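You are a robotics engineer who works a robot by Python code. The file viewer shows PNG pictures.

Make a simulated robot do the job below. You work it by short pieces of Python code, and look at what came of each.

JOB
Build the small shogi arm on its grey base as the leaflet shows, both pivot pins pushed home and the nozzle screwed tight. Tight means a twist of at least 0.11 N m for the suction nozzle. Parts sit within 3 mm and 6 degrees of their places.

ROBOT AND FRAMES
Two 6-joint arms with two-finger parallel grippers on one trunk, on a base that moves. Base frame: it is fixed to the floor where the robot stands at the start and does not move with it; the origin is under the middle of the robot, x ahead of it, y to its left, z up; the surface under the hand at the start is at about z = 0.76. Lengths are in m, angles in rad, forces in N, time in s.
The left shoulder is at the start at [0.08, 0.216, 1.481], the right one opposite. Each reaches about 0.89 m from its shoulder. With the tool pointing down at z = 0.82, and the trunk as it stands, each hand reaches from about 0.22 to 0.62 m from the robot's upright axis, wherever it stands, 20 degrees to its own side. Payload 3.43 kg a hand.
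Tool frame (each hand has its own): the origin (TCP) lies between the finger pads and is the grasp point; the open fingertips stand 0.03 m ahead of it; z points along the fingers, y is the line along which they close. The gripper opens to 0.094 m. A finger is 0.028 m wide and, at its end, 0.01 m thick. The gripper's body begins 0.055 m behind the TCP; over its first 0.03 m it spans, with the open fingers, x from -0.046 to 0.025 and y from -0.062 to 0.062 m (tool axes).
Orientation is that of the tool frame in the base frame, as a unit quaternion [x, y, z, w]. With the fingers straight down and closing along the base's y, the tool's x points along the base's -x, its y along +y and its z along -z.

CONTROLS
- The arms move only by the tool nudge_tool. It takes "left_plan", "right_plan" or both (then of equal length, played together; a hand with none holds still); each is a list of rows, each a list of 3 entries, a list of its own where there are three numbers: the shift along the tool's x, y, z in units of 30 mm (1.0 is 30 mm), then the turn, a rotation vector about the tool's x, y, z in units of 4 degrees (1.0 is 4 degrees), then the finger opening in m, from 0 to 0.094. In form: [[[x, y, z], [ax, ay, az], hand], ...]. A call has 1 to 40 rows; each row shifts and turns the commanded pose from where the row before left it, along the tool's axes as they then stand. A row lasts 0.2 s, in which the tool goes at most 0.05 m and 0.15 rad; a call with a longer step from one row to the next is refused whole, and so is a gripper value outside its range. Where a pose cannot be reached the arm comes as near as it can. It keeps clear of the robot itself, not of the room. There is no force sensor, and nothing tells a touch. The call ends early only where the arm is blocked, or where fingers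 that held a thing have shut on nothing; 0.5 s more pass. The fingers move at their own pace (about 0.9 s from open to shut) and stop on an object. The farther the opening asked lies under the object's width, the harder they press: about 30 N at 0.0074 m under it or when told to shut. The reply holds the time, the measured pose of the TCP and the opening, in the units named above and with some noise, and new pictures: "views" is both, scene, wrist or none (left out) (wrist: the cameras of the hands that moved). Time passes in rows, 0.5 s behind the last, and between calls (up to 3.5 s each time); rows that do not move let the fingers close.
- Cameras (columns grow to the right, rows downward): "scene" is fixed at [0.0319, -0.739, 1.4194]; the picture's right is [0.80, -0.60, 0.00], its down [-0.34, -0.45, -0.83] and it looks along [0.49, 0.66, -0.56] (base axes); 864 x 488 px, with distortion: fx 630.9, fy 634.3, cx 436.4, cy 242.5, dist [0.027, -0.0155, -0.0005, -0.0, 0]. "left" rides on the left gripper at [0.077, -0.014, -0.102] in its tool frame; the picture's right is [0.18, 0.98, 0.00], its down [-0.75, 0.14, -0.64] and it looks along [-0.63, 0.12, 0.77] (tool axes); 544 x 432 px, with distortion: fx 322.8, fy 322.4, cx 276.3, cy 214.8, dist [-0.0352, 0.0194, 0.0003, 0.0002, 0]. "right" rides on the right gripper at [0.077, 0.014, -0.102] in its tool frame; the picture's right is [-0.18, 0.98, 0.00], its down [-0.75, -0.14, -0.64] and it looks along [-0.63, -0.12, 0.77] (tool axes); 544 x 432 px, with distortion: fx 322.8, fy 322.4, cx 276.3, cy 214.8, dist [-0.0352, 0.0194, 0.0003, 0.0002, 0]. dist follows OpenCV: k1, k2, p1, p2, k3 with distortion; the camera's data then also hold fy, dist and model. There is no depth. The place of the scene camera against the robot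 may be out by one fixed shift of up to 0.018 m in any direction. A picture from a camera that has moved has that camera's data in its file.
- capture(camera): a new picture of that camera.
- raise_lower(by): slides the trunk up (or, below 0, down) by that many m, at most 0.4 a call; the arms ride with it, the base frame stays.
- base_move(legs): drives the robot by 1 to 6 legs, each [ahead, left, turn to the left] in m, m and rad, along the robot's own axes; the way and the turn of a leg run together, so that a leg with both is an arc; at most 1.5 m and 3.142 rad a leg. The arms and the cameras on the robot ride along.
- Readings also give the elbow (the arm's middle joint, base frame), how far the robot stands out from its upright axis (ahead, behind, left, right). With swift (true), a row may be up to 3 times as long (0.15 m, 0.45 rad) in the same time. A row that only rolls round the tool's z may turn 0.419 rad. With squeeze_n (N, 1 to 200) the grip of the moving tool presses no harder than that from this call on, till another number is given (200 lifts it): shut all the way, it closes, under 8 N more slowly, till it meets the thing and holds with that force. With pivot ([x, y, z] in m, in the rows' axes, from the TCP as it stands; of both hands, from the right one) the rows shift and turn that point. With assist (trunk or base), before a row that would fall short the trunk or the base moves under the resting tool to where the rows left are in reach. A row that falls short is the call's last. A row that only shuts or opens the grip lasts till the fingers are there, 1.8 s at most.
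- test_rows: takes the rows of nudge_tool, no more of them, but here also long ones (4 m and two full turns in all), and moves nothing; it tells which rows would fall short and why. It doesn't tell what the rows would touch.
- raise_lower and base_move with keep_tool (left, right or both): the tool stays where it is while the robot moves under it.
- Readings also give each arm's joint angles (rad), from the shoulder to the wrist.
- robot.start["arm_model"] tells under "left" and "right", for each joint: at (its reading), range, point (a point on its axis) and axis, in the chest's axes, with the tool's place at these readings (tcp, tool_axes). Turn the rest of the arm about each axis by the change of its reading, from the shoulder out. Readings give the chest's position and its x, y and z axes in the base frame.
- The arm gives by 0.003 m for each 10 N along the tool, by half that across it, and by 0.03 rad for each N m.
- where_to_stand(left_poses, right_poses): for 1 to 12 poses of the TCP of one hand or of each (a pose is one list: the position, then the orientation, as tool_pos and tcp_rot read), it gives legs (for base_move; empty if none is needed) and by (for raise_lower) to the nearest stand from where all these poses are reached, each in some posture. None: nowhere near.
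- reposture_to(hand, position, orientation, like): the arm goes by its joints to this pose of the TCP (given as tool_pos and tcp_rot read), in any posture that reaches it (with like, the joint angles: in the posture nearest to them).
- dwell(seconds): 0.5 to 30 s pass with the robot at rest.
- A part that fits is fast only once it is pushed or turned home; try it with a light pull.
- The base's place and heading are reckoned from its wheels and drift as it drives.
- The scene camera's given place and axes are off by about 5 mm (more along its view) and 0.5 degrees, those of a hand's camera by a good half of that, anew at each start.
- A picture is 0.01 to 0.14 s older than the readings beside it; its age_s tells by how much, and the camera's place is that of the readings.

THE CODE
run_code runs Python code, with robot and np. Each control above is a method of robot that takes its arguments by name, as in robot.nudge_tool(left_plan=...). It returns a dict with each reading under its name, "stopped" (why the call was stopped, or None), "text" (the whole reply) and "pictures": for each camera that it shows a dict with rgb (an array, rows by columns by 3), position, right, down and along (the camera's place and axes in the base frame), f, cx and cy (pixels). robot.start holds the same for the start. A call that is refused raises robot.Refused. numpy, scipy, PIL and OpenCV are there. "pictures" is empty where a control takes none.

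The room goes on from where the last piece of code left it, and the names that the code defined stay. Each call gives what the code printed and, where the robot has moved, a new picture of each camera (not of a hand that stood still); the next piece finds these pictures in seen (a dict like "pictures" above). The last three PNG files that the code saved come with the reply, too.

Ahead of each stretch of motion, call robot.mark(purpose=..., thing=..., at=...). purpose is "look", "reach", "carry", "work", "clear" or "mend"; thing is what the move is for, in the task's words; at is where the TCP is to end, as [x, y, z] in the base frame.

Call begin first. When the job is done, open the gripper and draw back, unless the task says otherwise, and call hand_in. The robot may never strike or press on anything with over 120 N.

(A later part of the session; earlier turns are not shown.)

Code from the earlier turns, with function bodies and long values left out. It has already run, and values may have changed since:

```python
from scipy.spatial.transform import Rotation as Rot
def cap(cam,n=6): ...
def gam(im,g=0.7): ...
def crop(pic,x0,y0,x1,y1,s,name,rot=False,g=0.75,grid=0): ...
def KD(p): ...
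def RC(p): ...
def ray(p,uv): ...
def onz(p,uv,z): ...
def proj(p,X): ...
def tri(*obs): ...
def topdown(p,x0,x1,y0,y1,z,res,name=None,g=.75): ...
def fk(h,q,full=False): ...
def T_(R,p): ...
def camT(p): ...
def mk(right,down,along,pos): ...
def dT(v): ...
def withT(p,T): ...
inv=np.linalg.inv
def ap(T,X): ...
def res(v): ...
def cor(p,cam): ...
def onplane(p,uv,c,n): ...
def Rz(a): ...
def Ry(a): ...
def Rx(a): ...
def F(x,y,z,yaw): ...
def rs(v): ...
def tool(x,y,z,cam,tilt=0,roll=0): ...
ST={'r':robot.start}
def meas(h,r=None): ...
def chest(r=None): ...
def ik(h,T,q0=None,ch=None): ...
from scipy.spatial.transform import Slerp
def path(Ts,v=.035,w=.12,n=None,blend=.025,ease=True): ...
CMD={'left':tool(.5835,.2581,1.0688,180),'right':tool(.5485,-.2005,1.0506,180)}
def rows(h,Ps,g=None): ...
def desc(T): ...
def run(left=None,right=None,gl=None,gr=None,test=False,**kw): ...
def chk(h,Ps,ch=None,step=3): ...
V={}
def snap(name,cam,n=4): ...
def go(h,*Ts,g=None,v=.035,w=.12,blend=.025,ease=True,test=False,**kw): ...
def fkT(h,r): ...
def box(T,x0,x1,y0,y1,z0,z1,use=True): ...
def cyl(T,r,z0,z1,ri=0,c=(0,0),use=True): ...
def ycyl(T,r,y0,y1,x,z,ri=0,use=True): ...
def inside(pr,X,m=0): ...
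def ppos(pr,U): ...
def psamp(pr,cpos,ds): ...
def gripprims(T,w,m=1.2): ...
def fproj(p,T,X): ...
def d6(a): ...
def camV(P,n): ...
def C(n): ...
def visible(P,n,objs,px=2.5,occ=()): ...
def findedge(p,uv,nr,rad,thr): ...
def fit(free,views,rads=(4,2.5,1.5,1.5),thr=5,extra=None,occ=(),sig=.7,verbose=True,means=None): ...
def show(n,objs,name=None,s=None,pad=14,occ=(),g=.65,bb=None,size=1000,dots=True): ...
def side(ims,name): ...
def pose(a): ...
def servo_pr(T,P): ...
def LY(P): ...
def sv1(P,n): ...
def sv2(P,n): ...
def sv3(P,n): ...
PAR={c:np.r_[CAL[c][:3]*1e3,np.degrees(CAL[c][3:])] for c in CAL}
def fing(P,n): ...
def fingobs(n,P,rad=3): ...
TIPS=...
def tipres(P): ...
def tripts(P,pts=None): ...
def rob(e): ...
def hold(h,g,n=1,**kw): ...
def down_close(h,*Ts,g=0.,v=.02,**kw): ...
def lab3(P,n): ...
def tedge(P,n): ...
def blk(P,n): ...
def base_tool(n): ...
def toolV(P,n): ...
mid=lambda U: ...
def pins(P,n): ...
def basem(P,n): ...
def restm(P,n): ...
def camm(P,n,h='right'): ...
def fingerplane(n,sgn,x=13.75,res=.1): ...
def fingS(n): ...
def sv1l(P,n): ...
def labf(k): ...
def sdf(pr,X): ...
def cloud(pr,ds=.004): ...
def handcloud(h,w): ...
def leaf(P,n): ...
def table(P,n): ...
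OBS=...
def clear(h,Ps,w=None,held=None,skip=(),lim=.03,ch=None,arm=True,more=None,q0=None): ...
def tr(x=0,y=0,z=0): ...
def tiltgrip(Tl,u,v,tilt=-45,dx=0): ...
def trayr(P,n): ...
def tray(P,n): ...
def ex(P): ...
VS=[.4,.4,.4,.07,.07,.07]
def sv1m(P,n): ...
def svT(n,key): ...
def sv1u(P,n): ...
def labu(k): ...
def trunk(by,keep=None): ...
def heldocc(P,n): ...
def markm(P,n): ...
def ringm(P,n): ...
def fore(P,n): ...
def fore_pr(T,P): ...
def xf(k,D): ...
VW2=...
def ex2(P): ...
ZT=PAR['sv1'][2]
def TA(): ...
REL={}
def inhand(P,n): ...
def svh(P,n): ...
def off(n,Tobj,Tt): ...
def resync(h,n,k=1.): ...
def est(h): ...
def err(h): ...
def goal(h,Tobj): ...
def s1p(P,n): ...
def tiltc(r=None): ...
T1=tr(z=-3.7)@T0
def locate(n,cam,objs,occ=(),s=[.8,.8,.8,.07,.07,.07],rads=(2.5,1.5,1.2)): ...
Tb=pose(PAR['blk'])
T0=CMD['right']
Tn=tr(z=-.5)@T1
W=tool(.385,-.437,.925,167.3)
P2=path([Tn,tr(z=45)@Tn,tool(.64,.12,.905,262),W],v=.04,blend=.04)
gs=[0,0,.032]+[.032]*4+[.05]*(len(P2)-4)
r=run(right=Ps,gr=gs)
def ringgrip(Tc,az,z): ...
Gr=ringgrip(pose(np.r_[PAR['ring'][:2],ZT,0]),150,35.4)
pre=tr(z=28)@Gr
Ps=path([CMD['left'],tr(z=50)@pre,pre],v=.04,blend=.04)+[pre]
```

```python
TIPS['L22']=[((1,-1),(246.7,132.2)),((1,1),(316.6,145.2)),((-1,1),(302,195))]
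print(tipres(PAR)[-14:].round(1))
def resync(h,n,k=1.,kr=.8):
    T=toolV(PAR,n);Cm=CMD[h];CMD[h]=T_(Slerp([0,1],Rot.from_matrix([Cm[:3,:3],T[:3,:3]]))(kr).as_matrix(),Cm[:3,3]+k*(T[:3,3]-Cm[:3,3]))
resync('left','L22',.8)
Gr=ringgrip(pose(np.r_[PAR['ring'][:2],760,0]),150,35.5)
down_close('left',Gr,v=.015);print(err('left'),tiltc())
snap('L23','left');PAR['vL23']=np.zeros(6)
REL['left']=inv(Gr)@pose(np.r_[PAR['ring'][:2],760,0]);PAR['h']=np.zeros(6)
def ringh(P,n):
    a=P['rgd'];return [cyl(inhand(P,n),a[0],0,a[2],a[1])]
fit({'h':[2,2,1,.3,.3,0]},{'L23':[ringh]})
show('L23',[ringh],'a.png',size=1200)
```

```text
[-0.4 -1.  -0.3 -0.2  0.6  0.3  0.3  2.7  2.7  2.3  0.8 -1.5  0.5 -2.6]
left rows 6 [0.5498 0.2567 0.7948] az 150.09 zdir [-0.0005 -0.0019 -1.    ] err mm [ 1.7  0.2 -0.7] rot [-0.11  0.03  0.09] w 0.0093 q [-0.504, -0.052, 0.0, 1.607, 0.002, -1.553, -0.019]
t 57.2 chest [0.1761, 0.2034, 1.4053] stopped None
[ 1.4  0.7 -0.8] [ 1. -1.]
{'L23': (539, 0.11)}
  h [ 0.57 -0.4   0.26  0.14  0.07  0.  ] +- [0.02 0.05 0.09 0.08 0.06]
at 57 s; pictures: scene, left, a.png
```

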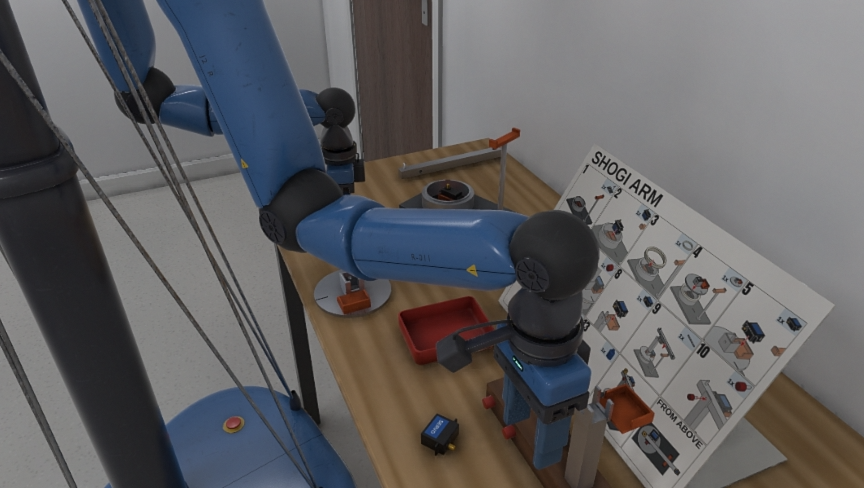

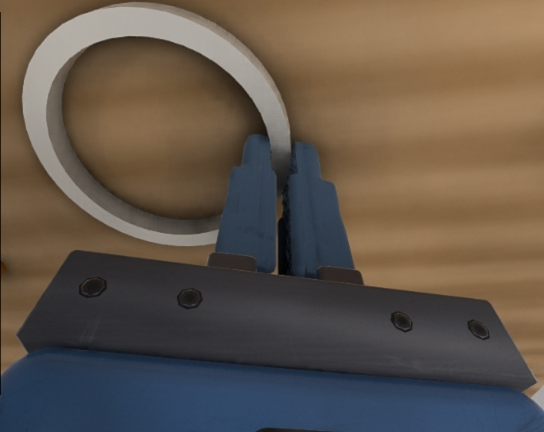

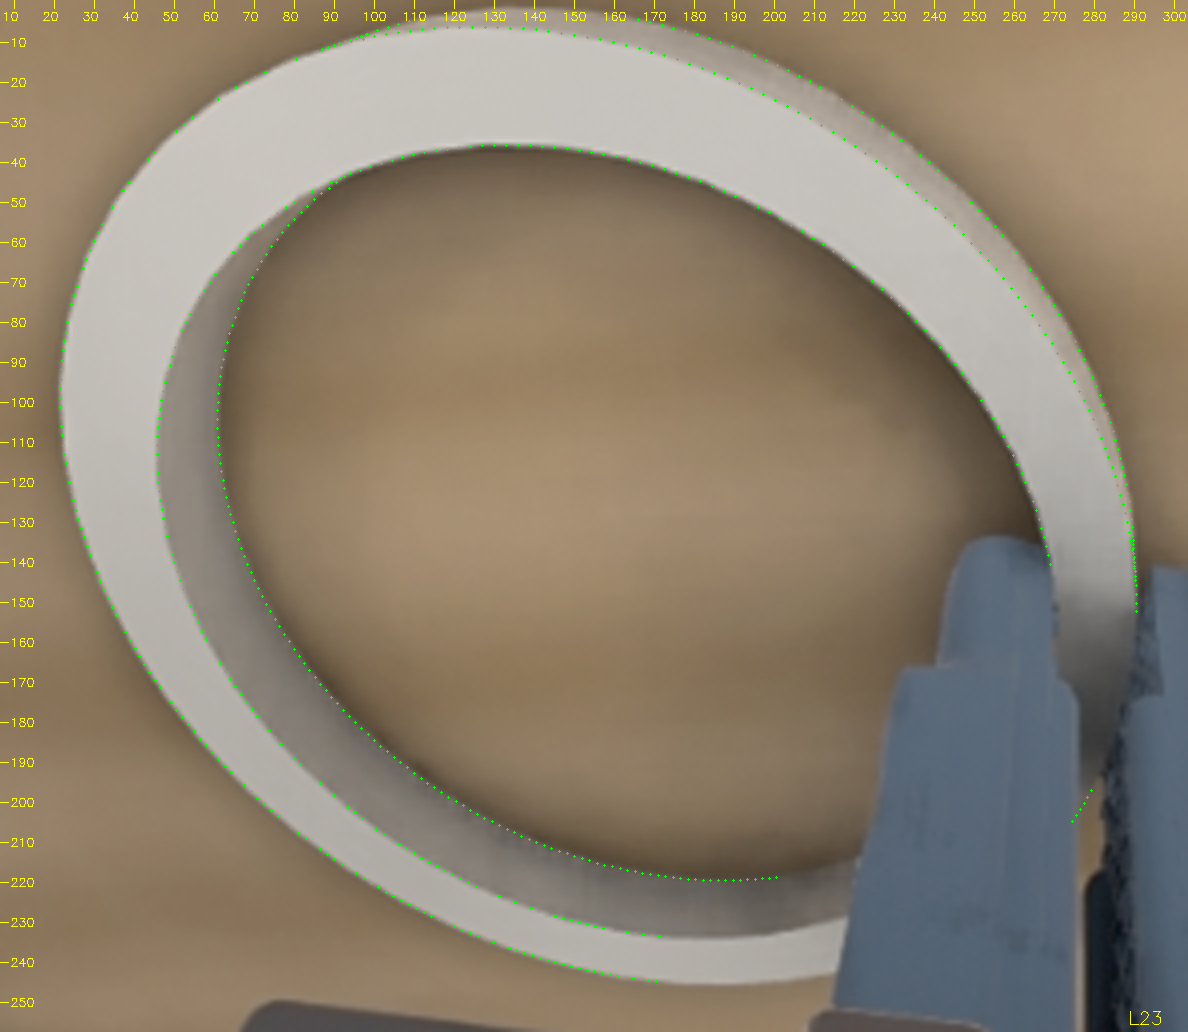

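```python
def ringprs(T): a=PAR['rgd'];return [cyl(T,a[0],0,a[2],a[1])]
tgt=F(PAR['A'][0]*1e-3,PAR['A'][1]*1e-3,(PAR['A'][2]+PAR['bd'][7])*1e-3,0)
Gp=goal('left',tgt);pre=tr(z=8.5)@Gp
robot.mark(purpose='carry',thing='bearing ring',at=Gp[:3,3].tolist())
Ps=path([CMD['left'],tr(20,-4,60)@CMD['left'],tr(z=38)@Gp,pre],v=.03,blend=.025)+[pre]*2
clear('left',Ps,w=.01,held=ringprs(REL['left']));run(left=Ps,test=True)
r=run(left=Ps);print(tiltc())
snap('L24','left');PAR['vL24']=np.zeros(6)
show('L24',[ringh,basem,s1p,markm,restm],'a.png',size=1500)
```

```text
clear: {'held-ring': (np.float64(-2.2), 0), 'fing-ring': (np.float64(3.3), 0), 'held-base': (np.float64(4.0), 12), 'held-table': (np.float64(8.9), 0), 'fing-base': (np.float64(9.4), 12), 'held-s1': (np.float64(12.0), 12), 'fing-table': (np.float64(14.4), 0), 'fing-s1': (np.float64(20.9), 11)}
  ik err 0.0000 qmin [-0.51 -0.05  0.76  0.   -1.74 -0.15] qmax [-0.38  0.64  1.72  0.   -1.4  -0.02] last [-0.38  0.64  0.76  0.   -1.4  -0.15]
every row is in reach
left rows 14 [0.7704 0.2171 0.8424] az 150.09 zdir [-0.0005 -0.0019 -1.    ] err mm [0.2 0.8 0.1] rot [0.03 0.1  0.09] w 0.0094 q [-0.375, 0.639, 0.0, 0.764, 0.002, -1.401, -0.15]
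t 60.1 chest [0.1762, 0.2035, 1.4053] stopped None
[ 3. -1.]
at 60 s; pictures: scene, left, a.png
```

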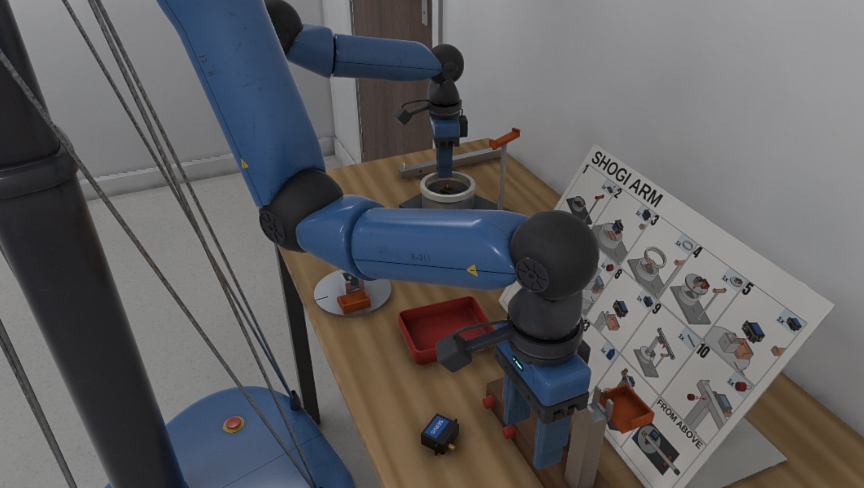

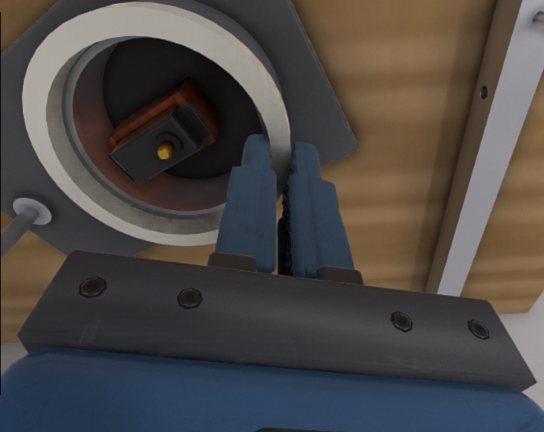

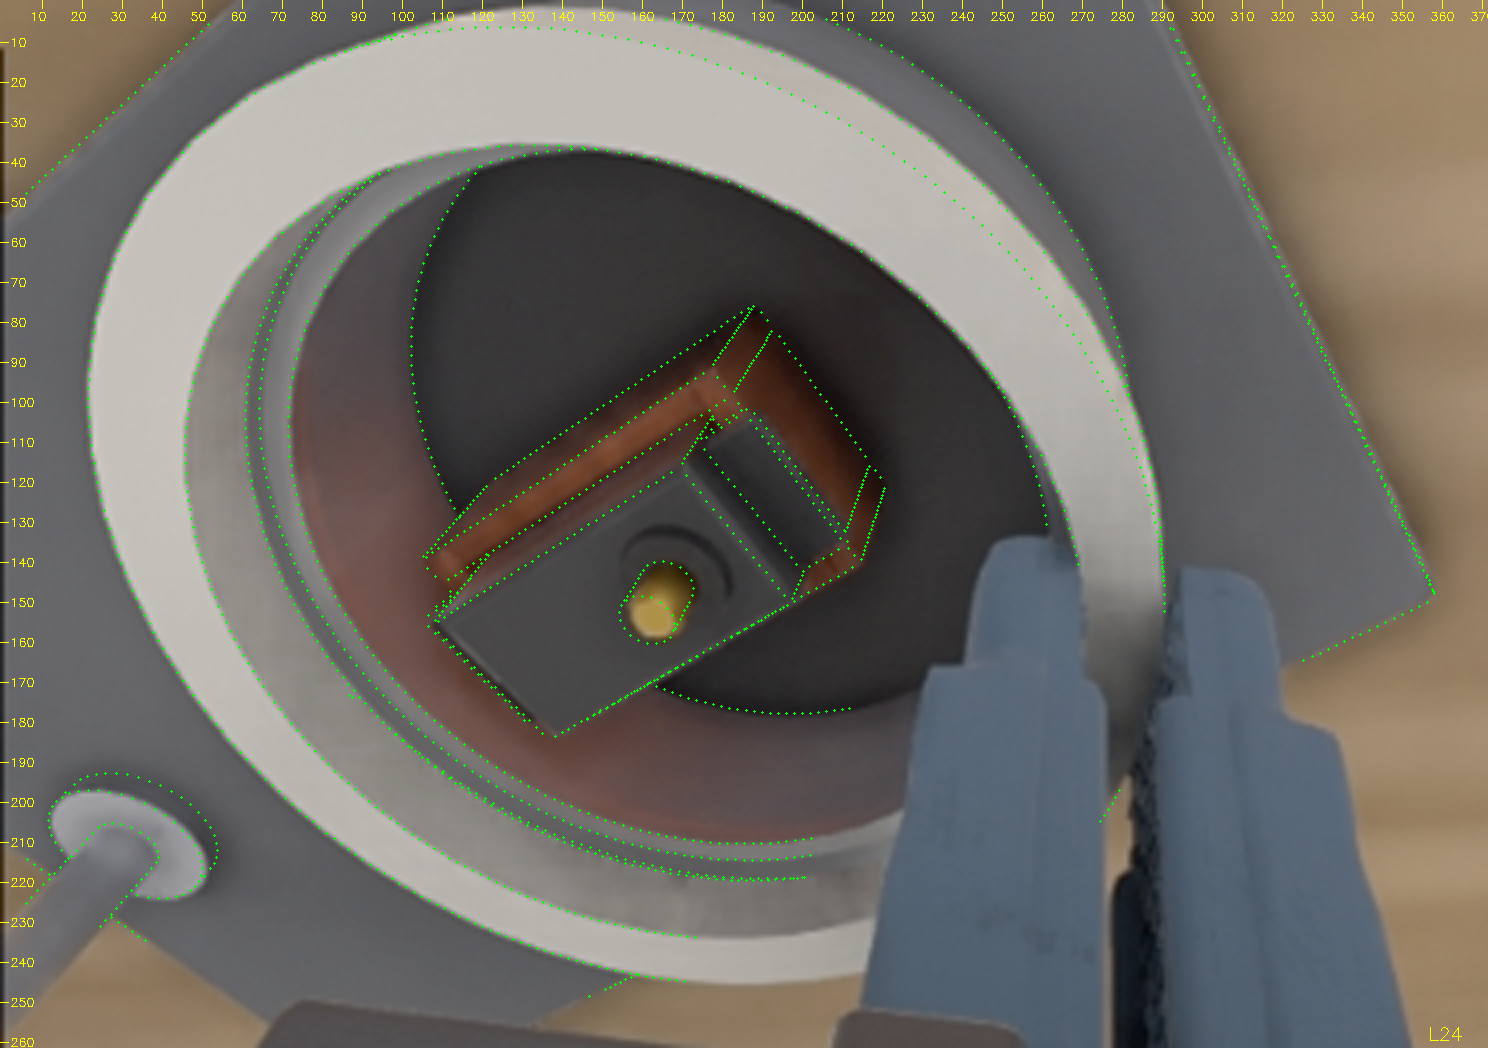

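```python
del OBS['ring']
LS=[.8,.8,.8,.07,.07,.07]
fit({'vL24':LS,'h':[.5,.5,.5,.3,.3,0]},{'L24':[ringh,basem,restm,fore]},occ=[s1p],rads=(2,1.5,1.2))
off('L24',inhand(PAR,'L24'),tgt);print(desc(toolV(PAR,'L24')),desc(CMD['left']))
```

```text
{'L24': (1510, 0.17)}
  vL24 [ 0.01 -0.74  0.13 -0.13 -0.09  0.09] +- [0.11 0.09 0.03 0.03 0.04 0.02]
  h [ 0.49 -0.34  0.32  0.25  0.04  0.  ] +- [0.02 0.05 0.09 0.08 0.07]
offset in target frame mm [0.21 0.43 7.81] deg [ 0.21 -0.1  -0.01]
[0.7704 0.2166 0.8417] az 149.99 zdir [ 0.0025 -0.0007 -1.    ] [0.7702 0.2163 0.8423] az 150.00 zdir [ 0.0012 -0.0025 -1.    ]
at 60 s; pictures: none, as the robot has not moved
```

```python
resync('left','L24')
g1=goal('left',tgt@tr(z=6));g2=goal('left',tgt@tr(z=-1))
run(left=[g1]+path([g1,g2],n=3,ease=False));print(err('left'),tiltc())
snap('L25','left');PAR['vL25']=np.zeros(6)
fit({'vL25':LS,'h':[.5,.5,.5,1,1,0]},{'L25':[ringh,basem,restm,fore]},occ=[s1p],rads=(3,1.5,1.2))
off('L25',inhand(PAR,'L25'),tgt);print(desc(toolV(PAR,'L25')),desc(CMD['left']))
show('L25',[ringh,basem,s1p,restm],'a.png',size=1300)
```

```text
left rows 4 [0.7706 0.2156 0.8347] az 150.09 zdir [ 0.0014 -0.0024 -1.    ] err mm [ 0.3 -0.7  2. ] rot [ 0.11 -0.04  0.09] w 0.0094 q [-0.377, 0.654, 0.0, 0.71, 0.003, -1.363, -0.148]
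t 61.4 chest [0.1758, 0.2034, 1.4053] stopped None
[-0.1 -0.2  1.7] [-1. -1.]
{'L25': (1382, 0.17)}
  vL25 [ 0.16 -0.47  0.09 -0.07 -0.08  0.15] +- [0.09 0.08 0.03 0.02 0.04 0.02]
  h [ 0.46 -0.37  0.29  0.15  0.01  0.  ] +- [0.02 0.05 0.09 0.1  0.08]
offset in target frame mm [ 0.03 -0.61  0.34] deg [ 0.02 -0.14 -0.04]
[0.7703 0.2156 0.8342] az 149.96 zdir [ 0.0027 -0.0022 -1.    ] [0.7703 0.2163 0.8327] az 150.00 zdir [ 0.0008 -0.0043 -1.    ]
at 61 s; pictures: scene, left, a.png
```

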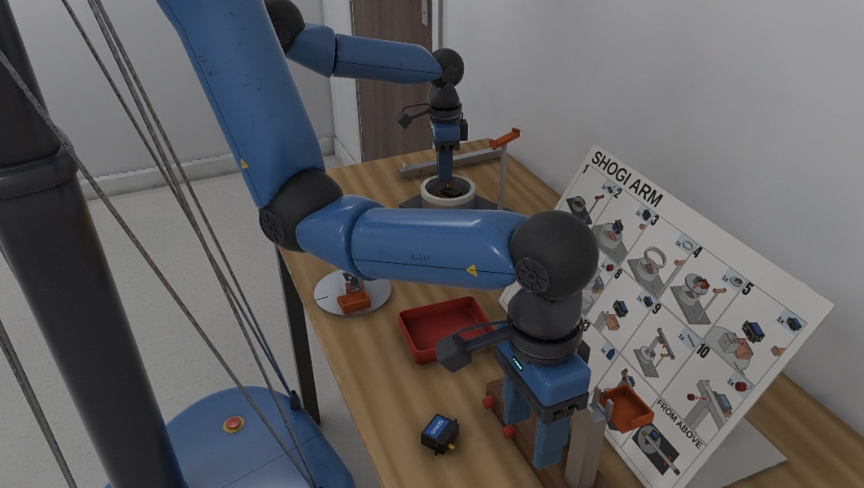

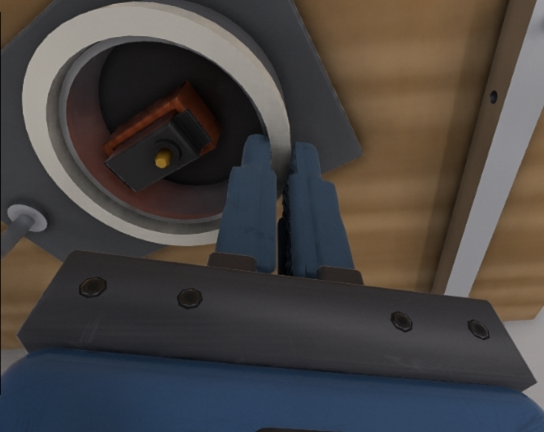

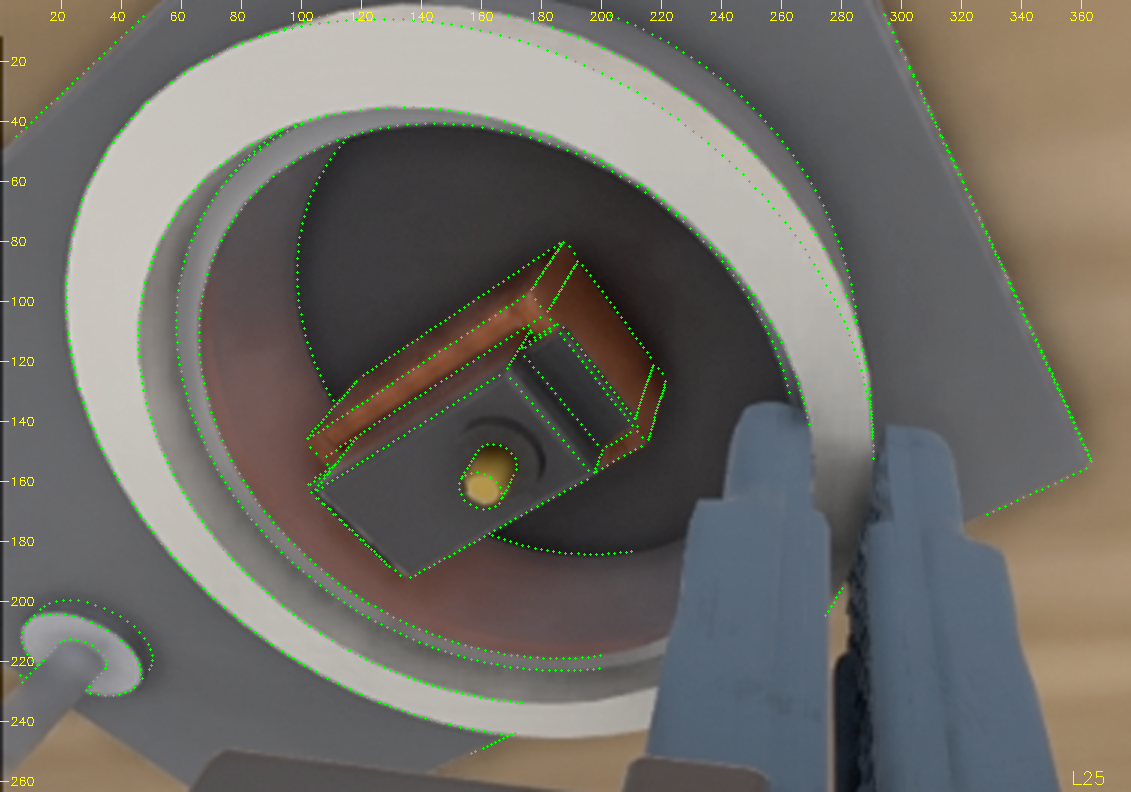

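```python
crop(V['R13'],310,25,465,170,8,'a.png',grid=10);crop(V['S14'],308,260,398,322,15,'b.png',grid=5)
side([show(n,[sv3],bb=bb,s=6,dots=False) for n,bb in [('R10',(430,120,544,275)),('R4',(460,80,544,225))]],'c.png')
```

```text
at 61 s; pictures: a.png, b.png, c.png
```

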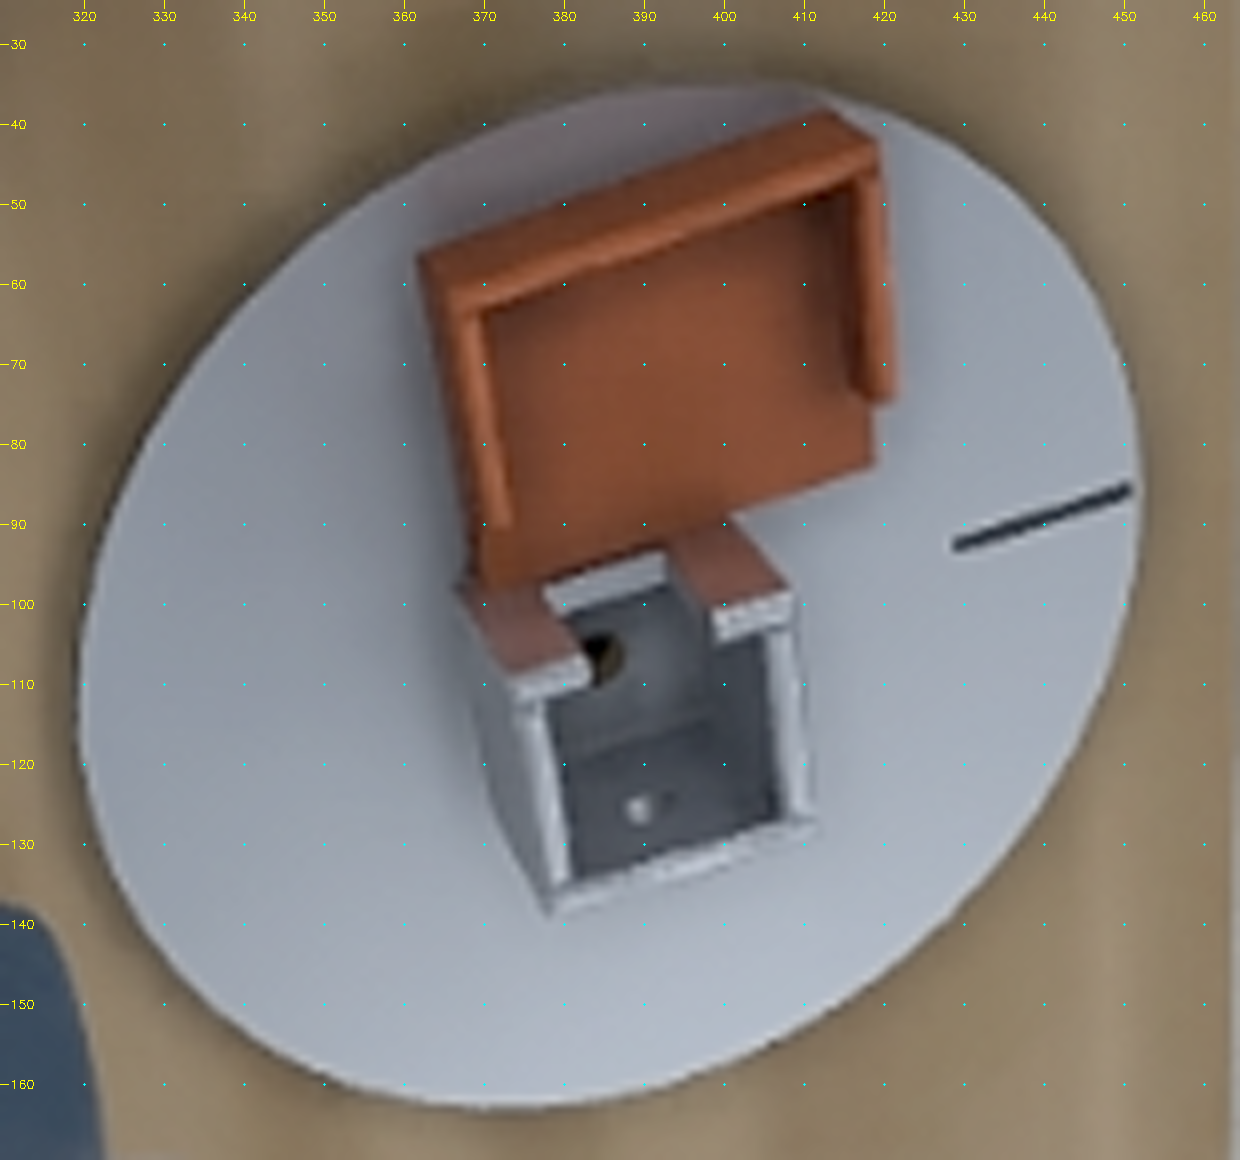

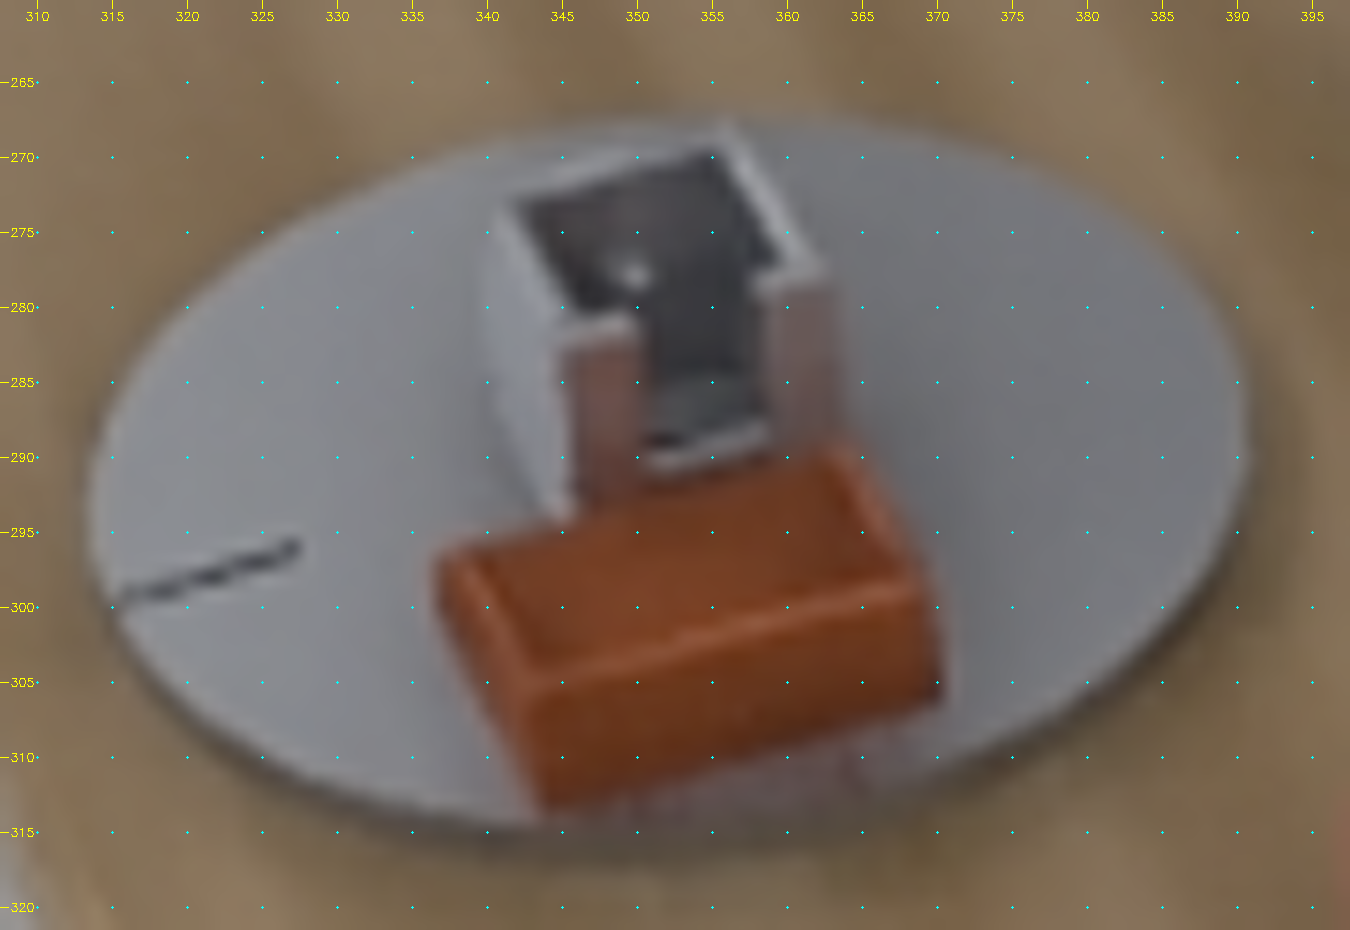

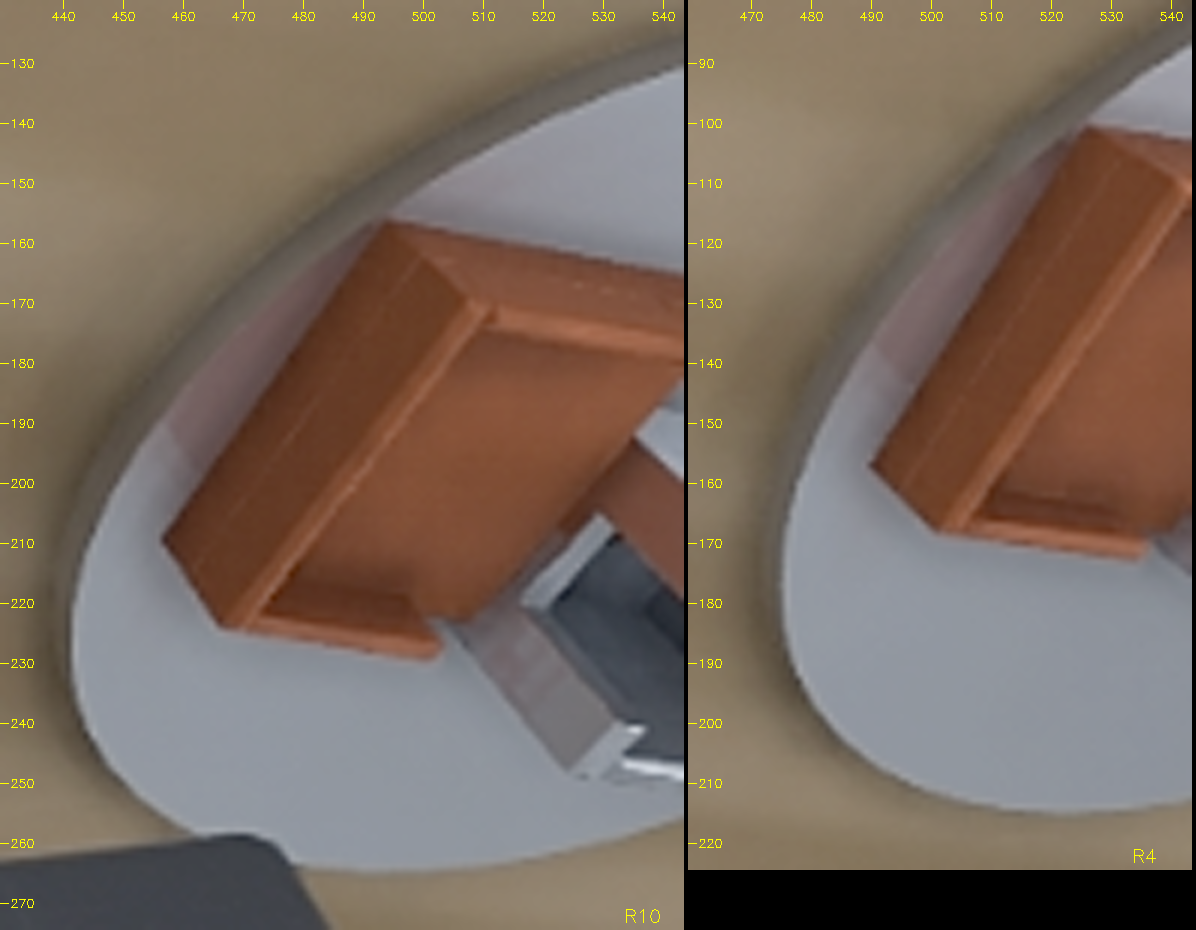

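```python
for n in ['R10','R11','R12']: PAR.setdefault('v'+n,np.zeros(6))
def tri2(**o): 
    X,r=tri(*[(C(n),np.array(uv,float)) for n,uv in o.items()]);return X
pts=dict(m0=tri2(R13=(428.5,92.7),S14=(327.5,296)),m1=tri2(R13=(451,85.5),S14=(315.3,299.5)),s_pp=tri2(R13=(408.5,98),S14=(344.8,282.5)),s_mp=tri2(R13=(372.5,109),S14=(363,278),R10=(524,248)),s_mm=tri2(R13=(378,139.5),S14=(356,267.3)),s_pm=tri2(R13=(411.5,128.5),S14=(340,272.3)),
 hole=tri2(R13=(389.2,125.5),S14=(349.8,277.7)),c0=tri2(R13=(413,38),R10=(493.5,156)),c1=tri2(R13=(361.3,56.5),R10=(456.3,209.5)),c0t=tri2(R13=(419.5,42),R10=(508,169)),ce=tri2(R13=(371,90.5),R10=(501.5,229.5)))
d=pts['m1']-pts['m0'];yaw=np.degrees(np.arctan2(d[1],d[0]));c=(pts['s_pp']+pts['s_mp']+pts['s_mm']+pts['s_pm'])/4;Tt=F(c[0],c[1],pts['m0'][2],yaw);print(c,yaw,pts['m0'])
for k,x in pts.items(): print(k,(ap(inv(Tt),x)*1e3).round(1))
def cradle_pr(T,a):
    cx,il,t,y0,y1,ye,z0,zf,zw=a;x0,x1=cx-il/2-t,cx+il/2+t
    return [box(T,x0,x1,y0,y1+t,z0,zf,use=lambda U:(U[:,2]==0)|(U[:,1]<.25)|((U[:,2]>0)&(U[:,2]<1))),box(T,x0,x1,y1,y1+t,zf,zw,use=lambda U:(U[:,2]>0)&~((U[:,1]==0)&(U[:,2]<1))|((U[:,2]==0)&(U[:,1]==0))),
      box(T,x0,x0+t,ye,y1,zf,zw,use=lambda U:(U[:,1]<1)&~((U[:,2]==0)&(U[:,0]==0))),box(T,x1-t,x1,ye,y1,zf,zw,use=lambda U:(U[:,1]<1)&~((U[:,2]==0)&(U[:,0]==1)))]
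def tt_pr(T,P):
    R,th,ix,ox,iy,oym,oyp,H,sl,zs,zp,rp=P['ttd']
    outer=lambda U:(U[:,2]==1)|(U[:,2]==0)|(U[:,1]==0)
    return [cyl(T,R,-th,0),box(T,-ox,ox,-oym,-iy,0,H,use=outer),box(T,-ox,-ix,-iy,iy,0,H,use=lambda U:(U[:,1]>0)&(U[:,1]<1)),box(T,ix,ox,-iy,iy,0,H,use=lambda U:(U[:,1]>0)&(U[:,1]<1)),
      box(T,-ox,-sl,iy,oyp,0,H,use=lambda U:(U[:,2]==1)|(U[:,1]==1)|(U[:,0]==1)),box(T,sl,ox,iy,oyp,0,H,use=lambda U:(U[:,2]==1)|(U[:,1]==1)|(U[:,0]==0)),box(T,-sl,sl,iy,oyp,0,zs,use=lambda U:U[:,2]==1),
      box(T,43,63,-.8,.8,0,.01,use=lambda U:(U[:,2]==1)&(U[:,0]>0)&(U[:,0]<1)),ycyl(T,rp,-oym-.03,-oym-.02,0,zp,use=lambda U:U[:,2]==0)]+cradle_pr(T,P['crd'])
def ttm(P,n): return tt_pr(pose(P['tt']),P)
PAR['tt']=np.array([c[0]*1e3,c[1]*1e3,pts['m0'][2]*1e3,yaw]);PAR['ttd']=np.array([66,6,12.5,15.5,12.5,15.5,16,31,6.5,8,18,3.]);PAR['crd']=np.array([10,41,3,18,54,30,0,7,17.])
side([show(n,[ttm],size=800) for n in ['R13','R10']],'a.png')
```

```text
[0.441  0.046  0.7972] 167.15753349018206 [0.3983 0.0559 0.7663]
m0 [43.9 -0.1  0. ]
m1 [65.2 -0.1 -0.3]
s_pp [16.  16.1 31.2]
s_mp [-16.   15.8  30.4]
s_mm [-15.3 -17.5  30.2]
s_pm [ 15.4 -14.4  31.9]
hole [ -0.9 -13.6  15.6]
c0 [33.  55.7  0.2]
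c1 [-13.5  55.4   0.2]
c0t [33.3 55.5 16.6]
ce [-12.7  28.1  17.4]
at 61 s; pictures: a.png
```

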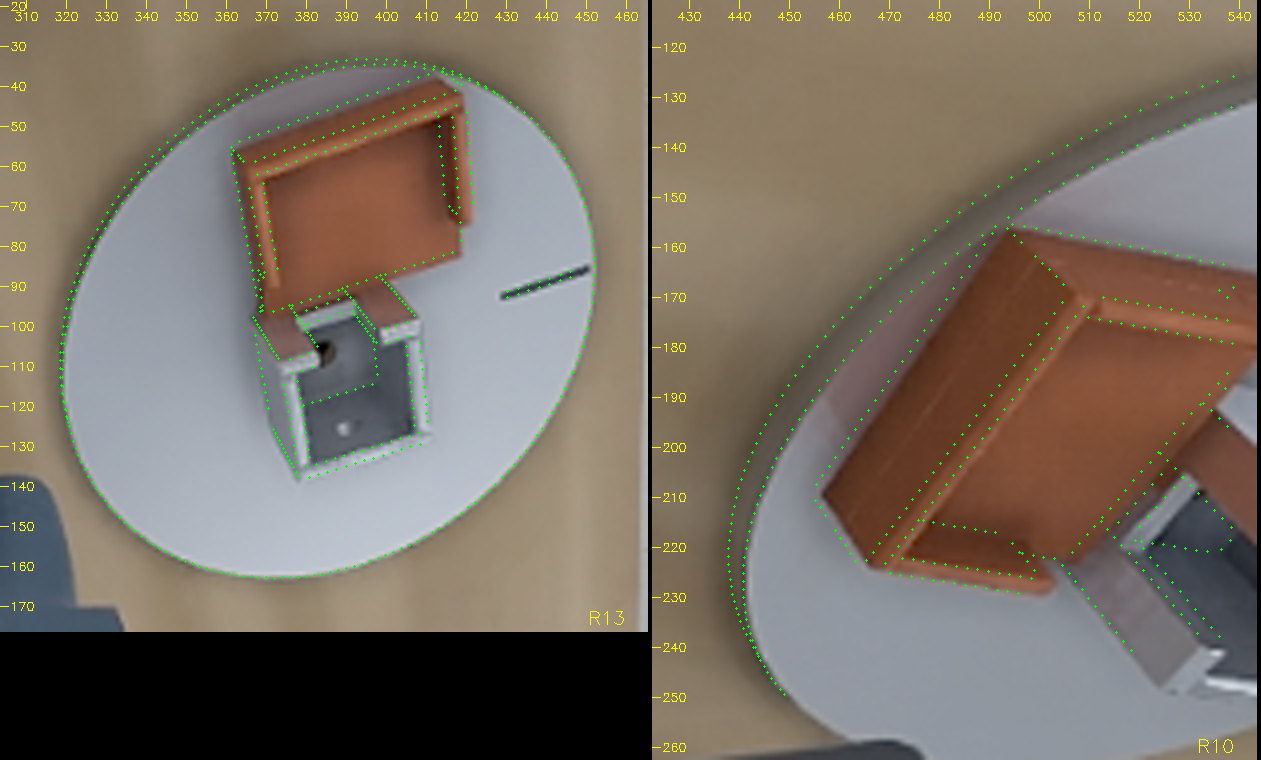

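```python
PAR['crd'][3:6]=[17,53,28.5];PAR['ttd'][10]=16
fit({'tt':[2,2,.5,2],'ttd':[.5,.5,.3,.3,.3,.3,.3,.5,.5,1,0,0],'crd':[.3,.5,.3,1,1,1,0,1,1],'vR10':VS,'vR12':VS},{n:[ttm] for n in ['R13','R10','R12','R4','S14']},rads=(2.5,1.5,1.2))
OBS['tt']=ttm
PAR['ringp']=np.r_[PAR['A'][:2],PAR['A'][2]+PAR['bd'][7]+.3,0]
def ringp(P,n):
    a=P['rgd'];return [cyl(pose(P['ringp']),a[0],0,a[2],a[1])]
OBS['ring']=ringp
Gt=pose(PAR['tt'])@tool(0,-.001,.039,-90);pre=tr(z=32)@Gt
T0=CMD['left'];T1=tr(z=1.2)@T0;T2=tr(-8,-2,32)@T1
robot.mark(purpose='clear',thing='bearing ring',at=T2[:3,3].tolist())
Ps=[T1,T1]+path([T1,tr(z=16)@T1,T2],n=3,ease=False,blend=.008);clear('left',Ps,w=.024)
run(left=Ps,gl=[0,.024,.024,.024,.03])
locate('L26','left',[basem,restm,fore],[s1p,ringp])
fit({'ringp':[1,1,1,0]},{'L26':[ringp]},occ=[basem,s1p],rads=(2,1.2))
Ps=path([T2,tr(10,10,25)@pre,pre],v=.04,blend=.03)+[pre];clear('left',Ps,w=.05)
robot.mark(purpose='reach',thing='turntable',at=Gt[:3,3].tolist())
run(left=Ps,gl=.05);snap('L27','left');snap('S27','scene');PAR['vL27']=np.zeros(6)
show('L26',[ringp,basem],'a.png',size=900);show('L27',[ttm],'b.png',size=1400)
```

```text
{'R13': (442, 0.17), 'R10': (294, 0.1), 'R12': (148, 0.1), 'R4': (177, 0.34), 'S14': (267, 0.19)}
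  tt [441.01  46.61 765.08 167.22] +- [0.05 0.09 0.11 0.12]
  ttd [66.14  6.12 12.57 16.06 12.54 15.7  16.3  31.3   7.22  7.25 16.    3.  ] +- [0.05 0.12 0.14 0.09 0.14 0.23 0.14 0.23 0.1  0.24]
  crd [ 9.96 40.93  2.9  16.73 53.21 28.    0.    7.78 16.95] +- [0.1  0.14 0.07 0.25 0.11 0.42 0.26 0.1 ]
  vR10 [ 0.5  -0.25  0.33  0.05  0.06 -0.02] +- [0.27 0.25 0.28 0.06 0.06 0.06]
  vR12 [ 0.14  0.28  0.   -0.02  0.01 -0.02] +- [0.29 0.27 0.29 0.06 0.06 0.06]
clear: {'fing-base': (np.float64(2.7), 0), 'fing-ring': (np.float64(5.9), 0), 'fing-s1': (np.float64(10.5), 0)}
  ik err 0.0000 qmin [-0.39  0.59  0.71  0.   -1.52 -0.15] qmax [-0.38  0.66  0.93  0.   -1.36 -0.14] last [-0.39  0.59  0.93  0.   -1.52 -0.14]
left rows 5 [0.7623 0.2133 0.8675] az 150.09 zdir [ 0.0014 -0.0024 -1.    ] err mm [ 0.  -1.   1.6] rot [ 0.11 -0.04  0.09] w 0.0303 q [-0.387, 0.583, 0.0, 0.946, 0.002, -1.525, -0.138]
t 63.4 chest [0.1763, 0.2034, 1.4053] stopped None
{'L26': (1039, 0.2)}
  vL26 [ 0.82 -0.41  0.72 -0.08 -0.08  0.1 ] +- [0.11 0.1  0.04 0.03 0.04 0.02]
L26 [0.7616 0.2134 0.8669] az 149.95 zdir [ 0.003  -0.0024 -1.    ] vs cmd [-0.71 -0.89  1.  ]
{'L26': (431, 0.09)}
  ringp [745.57 171.51 799.09   0.  ] +- [0.02 0.03 0.07]
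clear: {'fing-tt': (np.float64(13.2), 14), 'fing-s1': (np.float64(19.0), 0), 'fing-ring': (np.float64(23.3), 4)}
  ik err 0.0000 qmin [-1.11  0.15  0.98  0.   -1.73 -0.71] qmax [-0.4   0.56  1.57  0.   -1.54 -0.16] last [-1.11  0.17  1.48  0.   -1.65 -0.69]
left rows 15 [0.481  0.0731 0.8637] az 84.41 zdir [ 0.0069 -0.0046 -1.    ] err mm [39.8 25.5 27.6] rot [-0.29 -0.38  7.19] w 0.0501 q [-0.997, 0.154, 0.0, 1.576, -0.003, -1.724, -0.675]
t 66.0 chest [0.1758, 0.2022, 1.405] stopped None
at 66 s; pictures: scene, left, a.png, b.png
```

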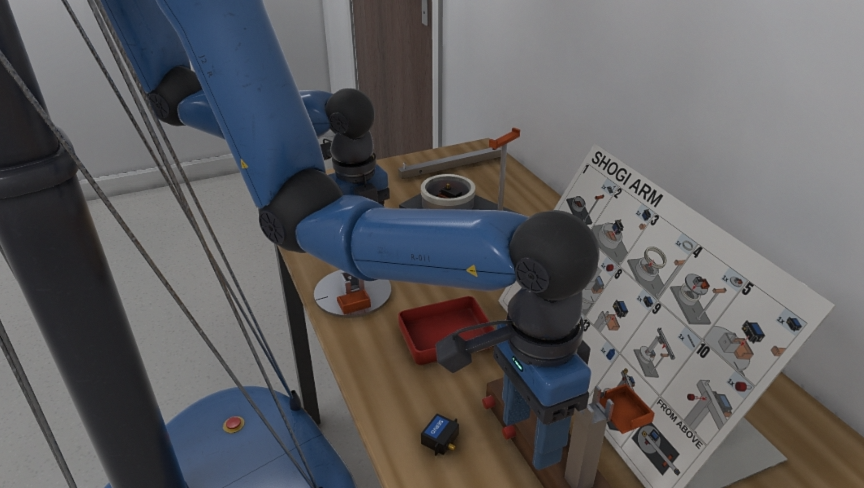

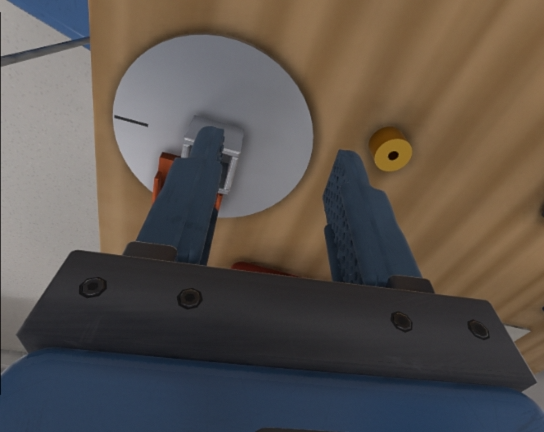

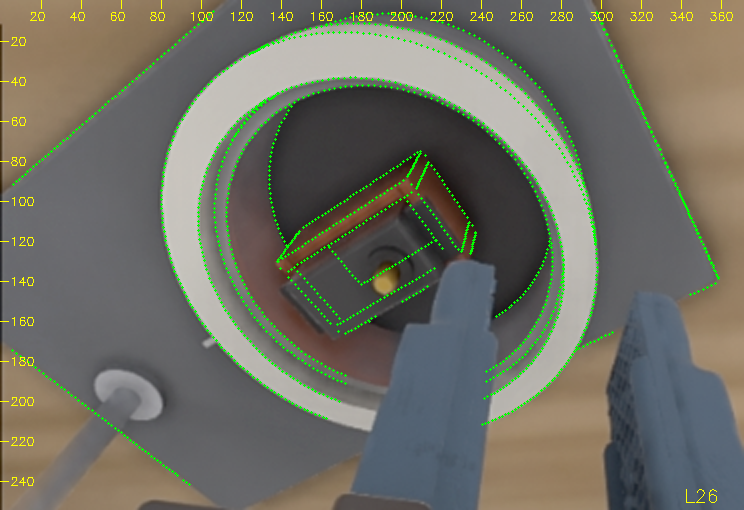

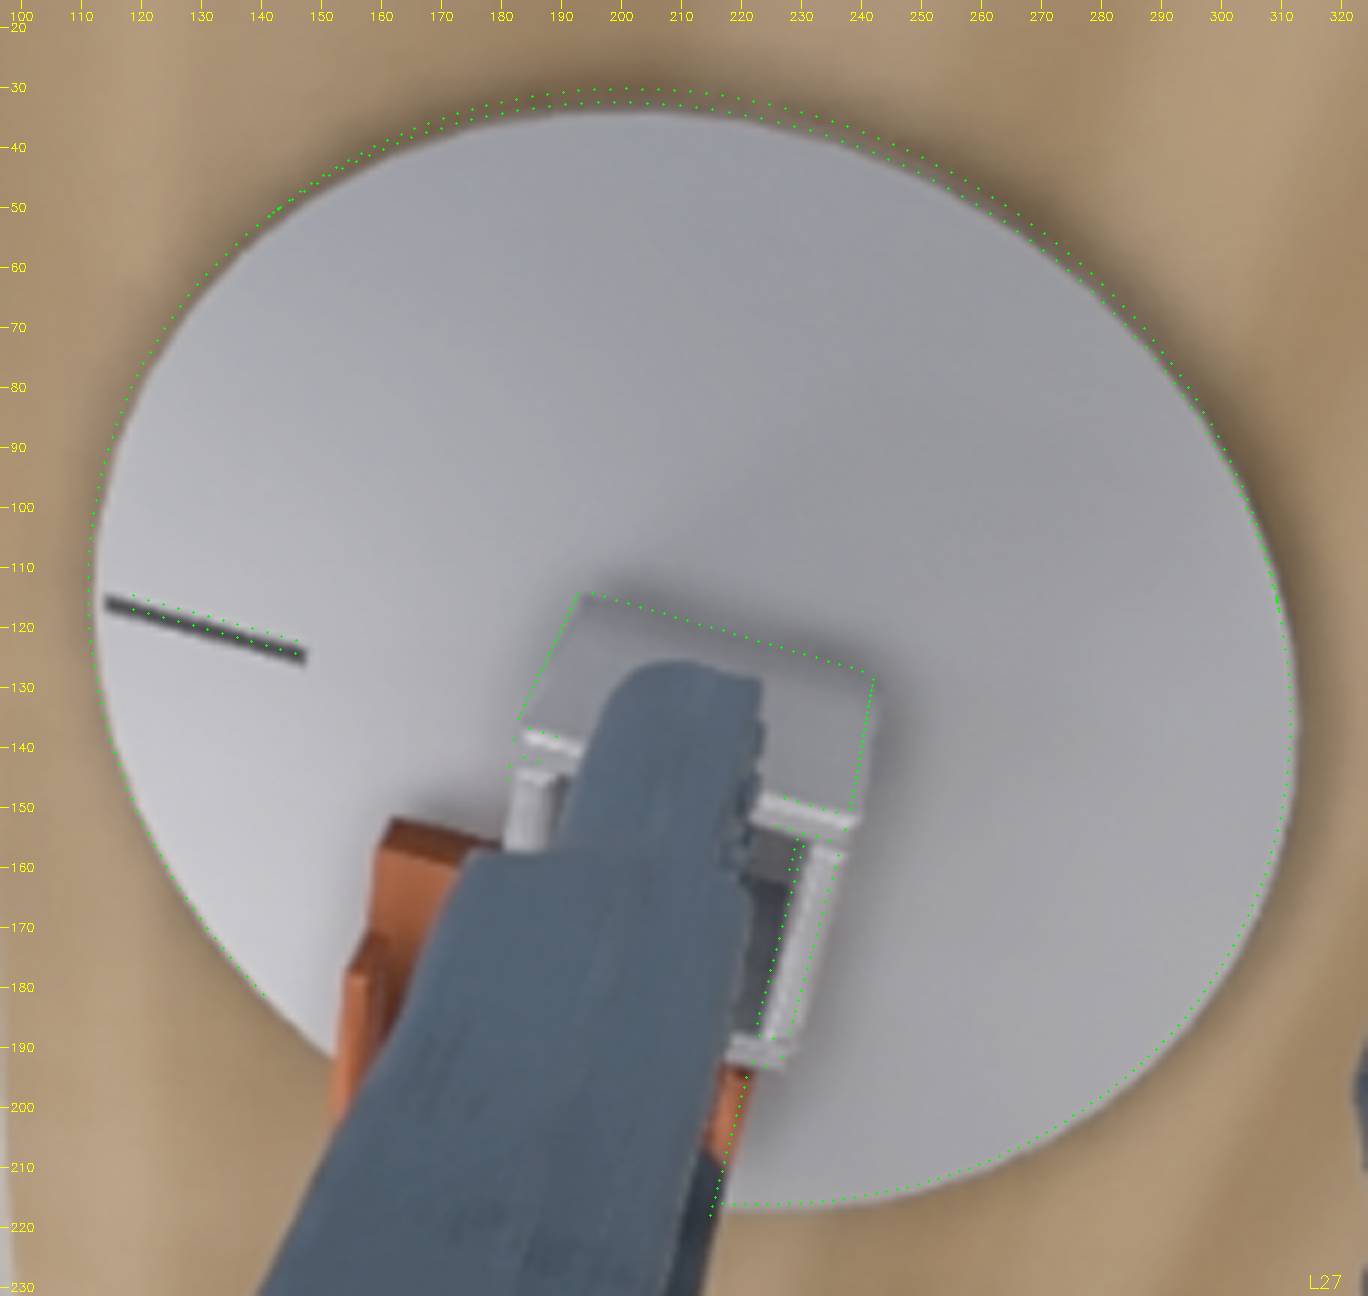

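```python
print(ST['r']['text']);print(desc(base_tool('L27')))
for i,T in enumerate(Ps): print(i,desc(T))
```

```text
t: 66.0
left_tool_pos: [0.481, 0.0731, 0.8637]
left_tcp_rot: [0.741, 0.672, 0.001, 0.004]
left_width: 0.0501
left_joint angles: [-0.997, 0.154, 0.0, 1.576, -0.003, -1.724, -0.675]
left_elbow: [0.3079, 0.3414, 1.0522]
left hand out of reach, approached as far as the arm can: row 12 (row 12: the arm would meet the robot's body; short by 0.026 m and 0.105 rad)
right_tool_pos: [0.3848, -0.4364, 0.9253]
right_tcp_rot: [0.111, 0.994, -0.002, 0.0]
right_width: 0.0501
right_joint angles: [1.279, 0.262, 0.0, 1.632, -0.003, -1.892, -1.054]
right_elbow: [0.2947, -0.1369, 1.0636]
left joints allow a turn about the tool's z of: [2.269, -3.665]
trunk travel left (down, up): [-0.737, 0.103]
robot x, y, heading: [0.1764, 0.203, 0.005]
stands out: [0.356, 0.394, 0.345, 0.692]
chest position: [0.1758, 0.2022, 1.405]
chest axes: [[1.0, 0.0028, 0.0004], [-0.0028, 1.0, 0.0003], [-0.0004, -0.0003, 1.0]]
[0.4809 0.0733 0.8625] az 84.37 zdir [ 0.0067 -0.003  -1.    ]
0 [0.753  0.2097 0.8657] az 147.84 zdir [ 0.0007 -0.0042 -1.    ]
1 [0.7346 0.2004 0.8655] az 143.52 zdir [ 0.0005 -0.004  -1.    ]
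2 [0.7069 0.1864 0.865 ] az 137.05 zdir [ 0.0002 -0.0037 -1.    ]
3 [0.6792 0.1725 0.8646] az 130.57 zdir [ 0.     -0.0033 -1.    ]
4 [0.6516 0.1585 0.8642] az 124.10 zdir [-0.0001 -0.0029 -1.    ]
5 [0.6239 0.1446 0.8637] az 117.62 zdir [-0.0003 -0.0025 -1.    ]
6 [0.5962 0.1306 0.8633] az 111.14 zdir [-0.0003 -0.0021 -1.    ]
7 [0.5685 0.1167 0.8629] az 104.67 zdir [-0.0004 -0.0017 -1.    ]
8 [0.5408 0.1027 0.8625] az 98.19 zdir [-0.0004 -0.0013 -1.    ]
9 [0.5132 0.0888 0.862 ] az 91.71 zdir [-0.0003 -0.0009 -1.    ]
10 [0.4855 0.0748 0.8616] az 85.24 zdir [-0.0002 -0.0005 -1.    ]
11 [0.4588 0.061  0.859 ] az 78.76 zdir [-0.     -0.0001 -1.    ]
12 [0.446  0.052  0.8461] az 77.22 zdir [ 0.  0. -1.]
13 [0.4412 0.0476 0.8361] az 77.22 zdir [ 0.  0. -1.]
14 [0.4412 0.0476 0.8361] az 77.22 zdir [ 0.  0. -1.]
at 66 s; pictures: none, as the robot has not moved
```

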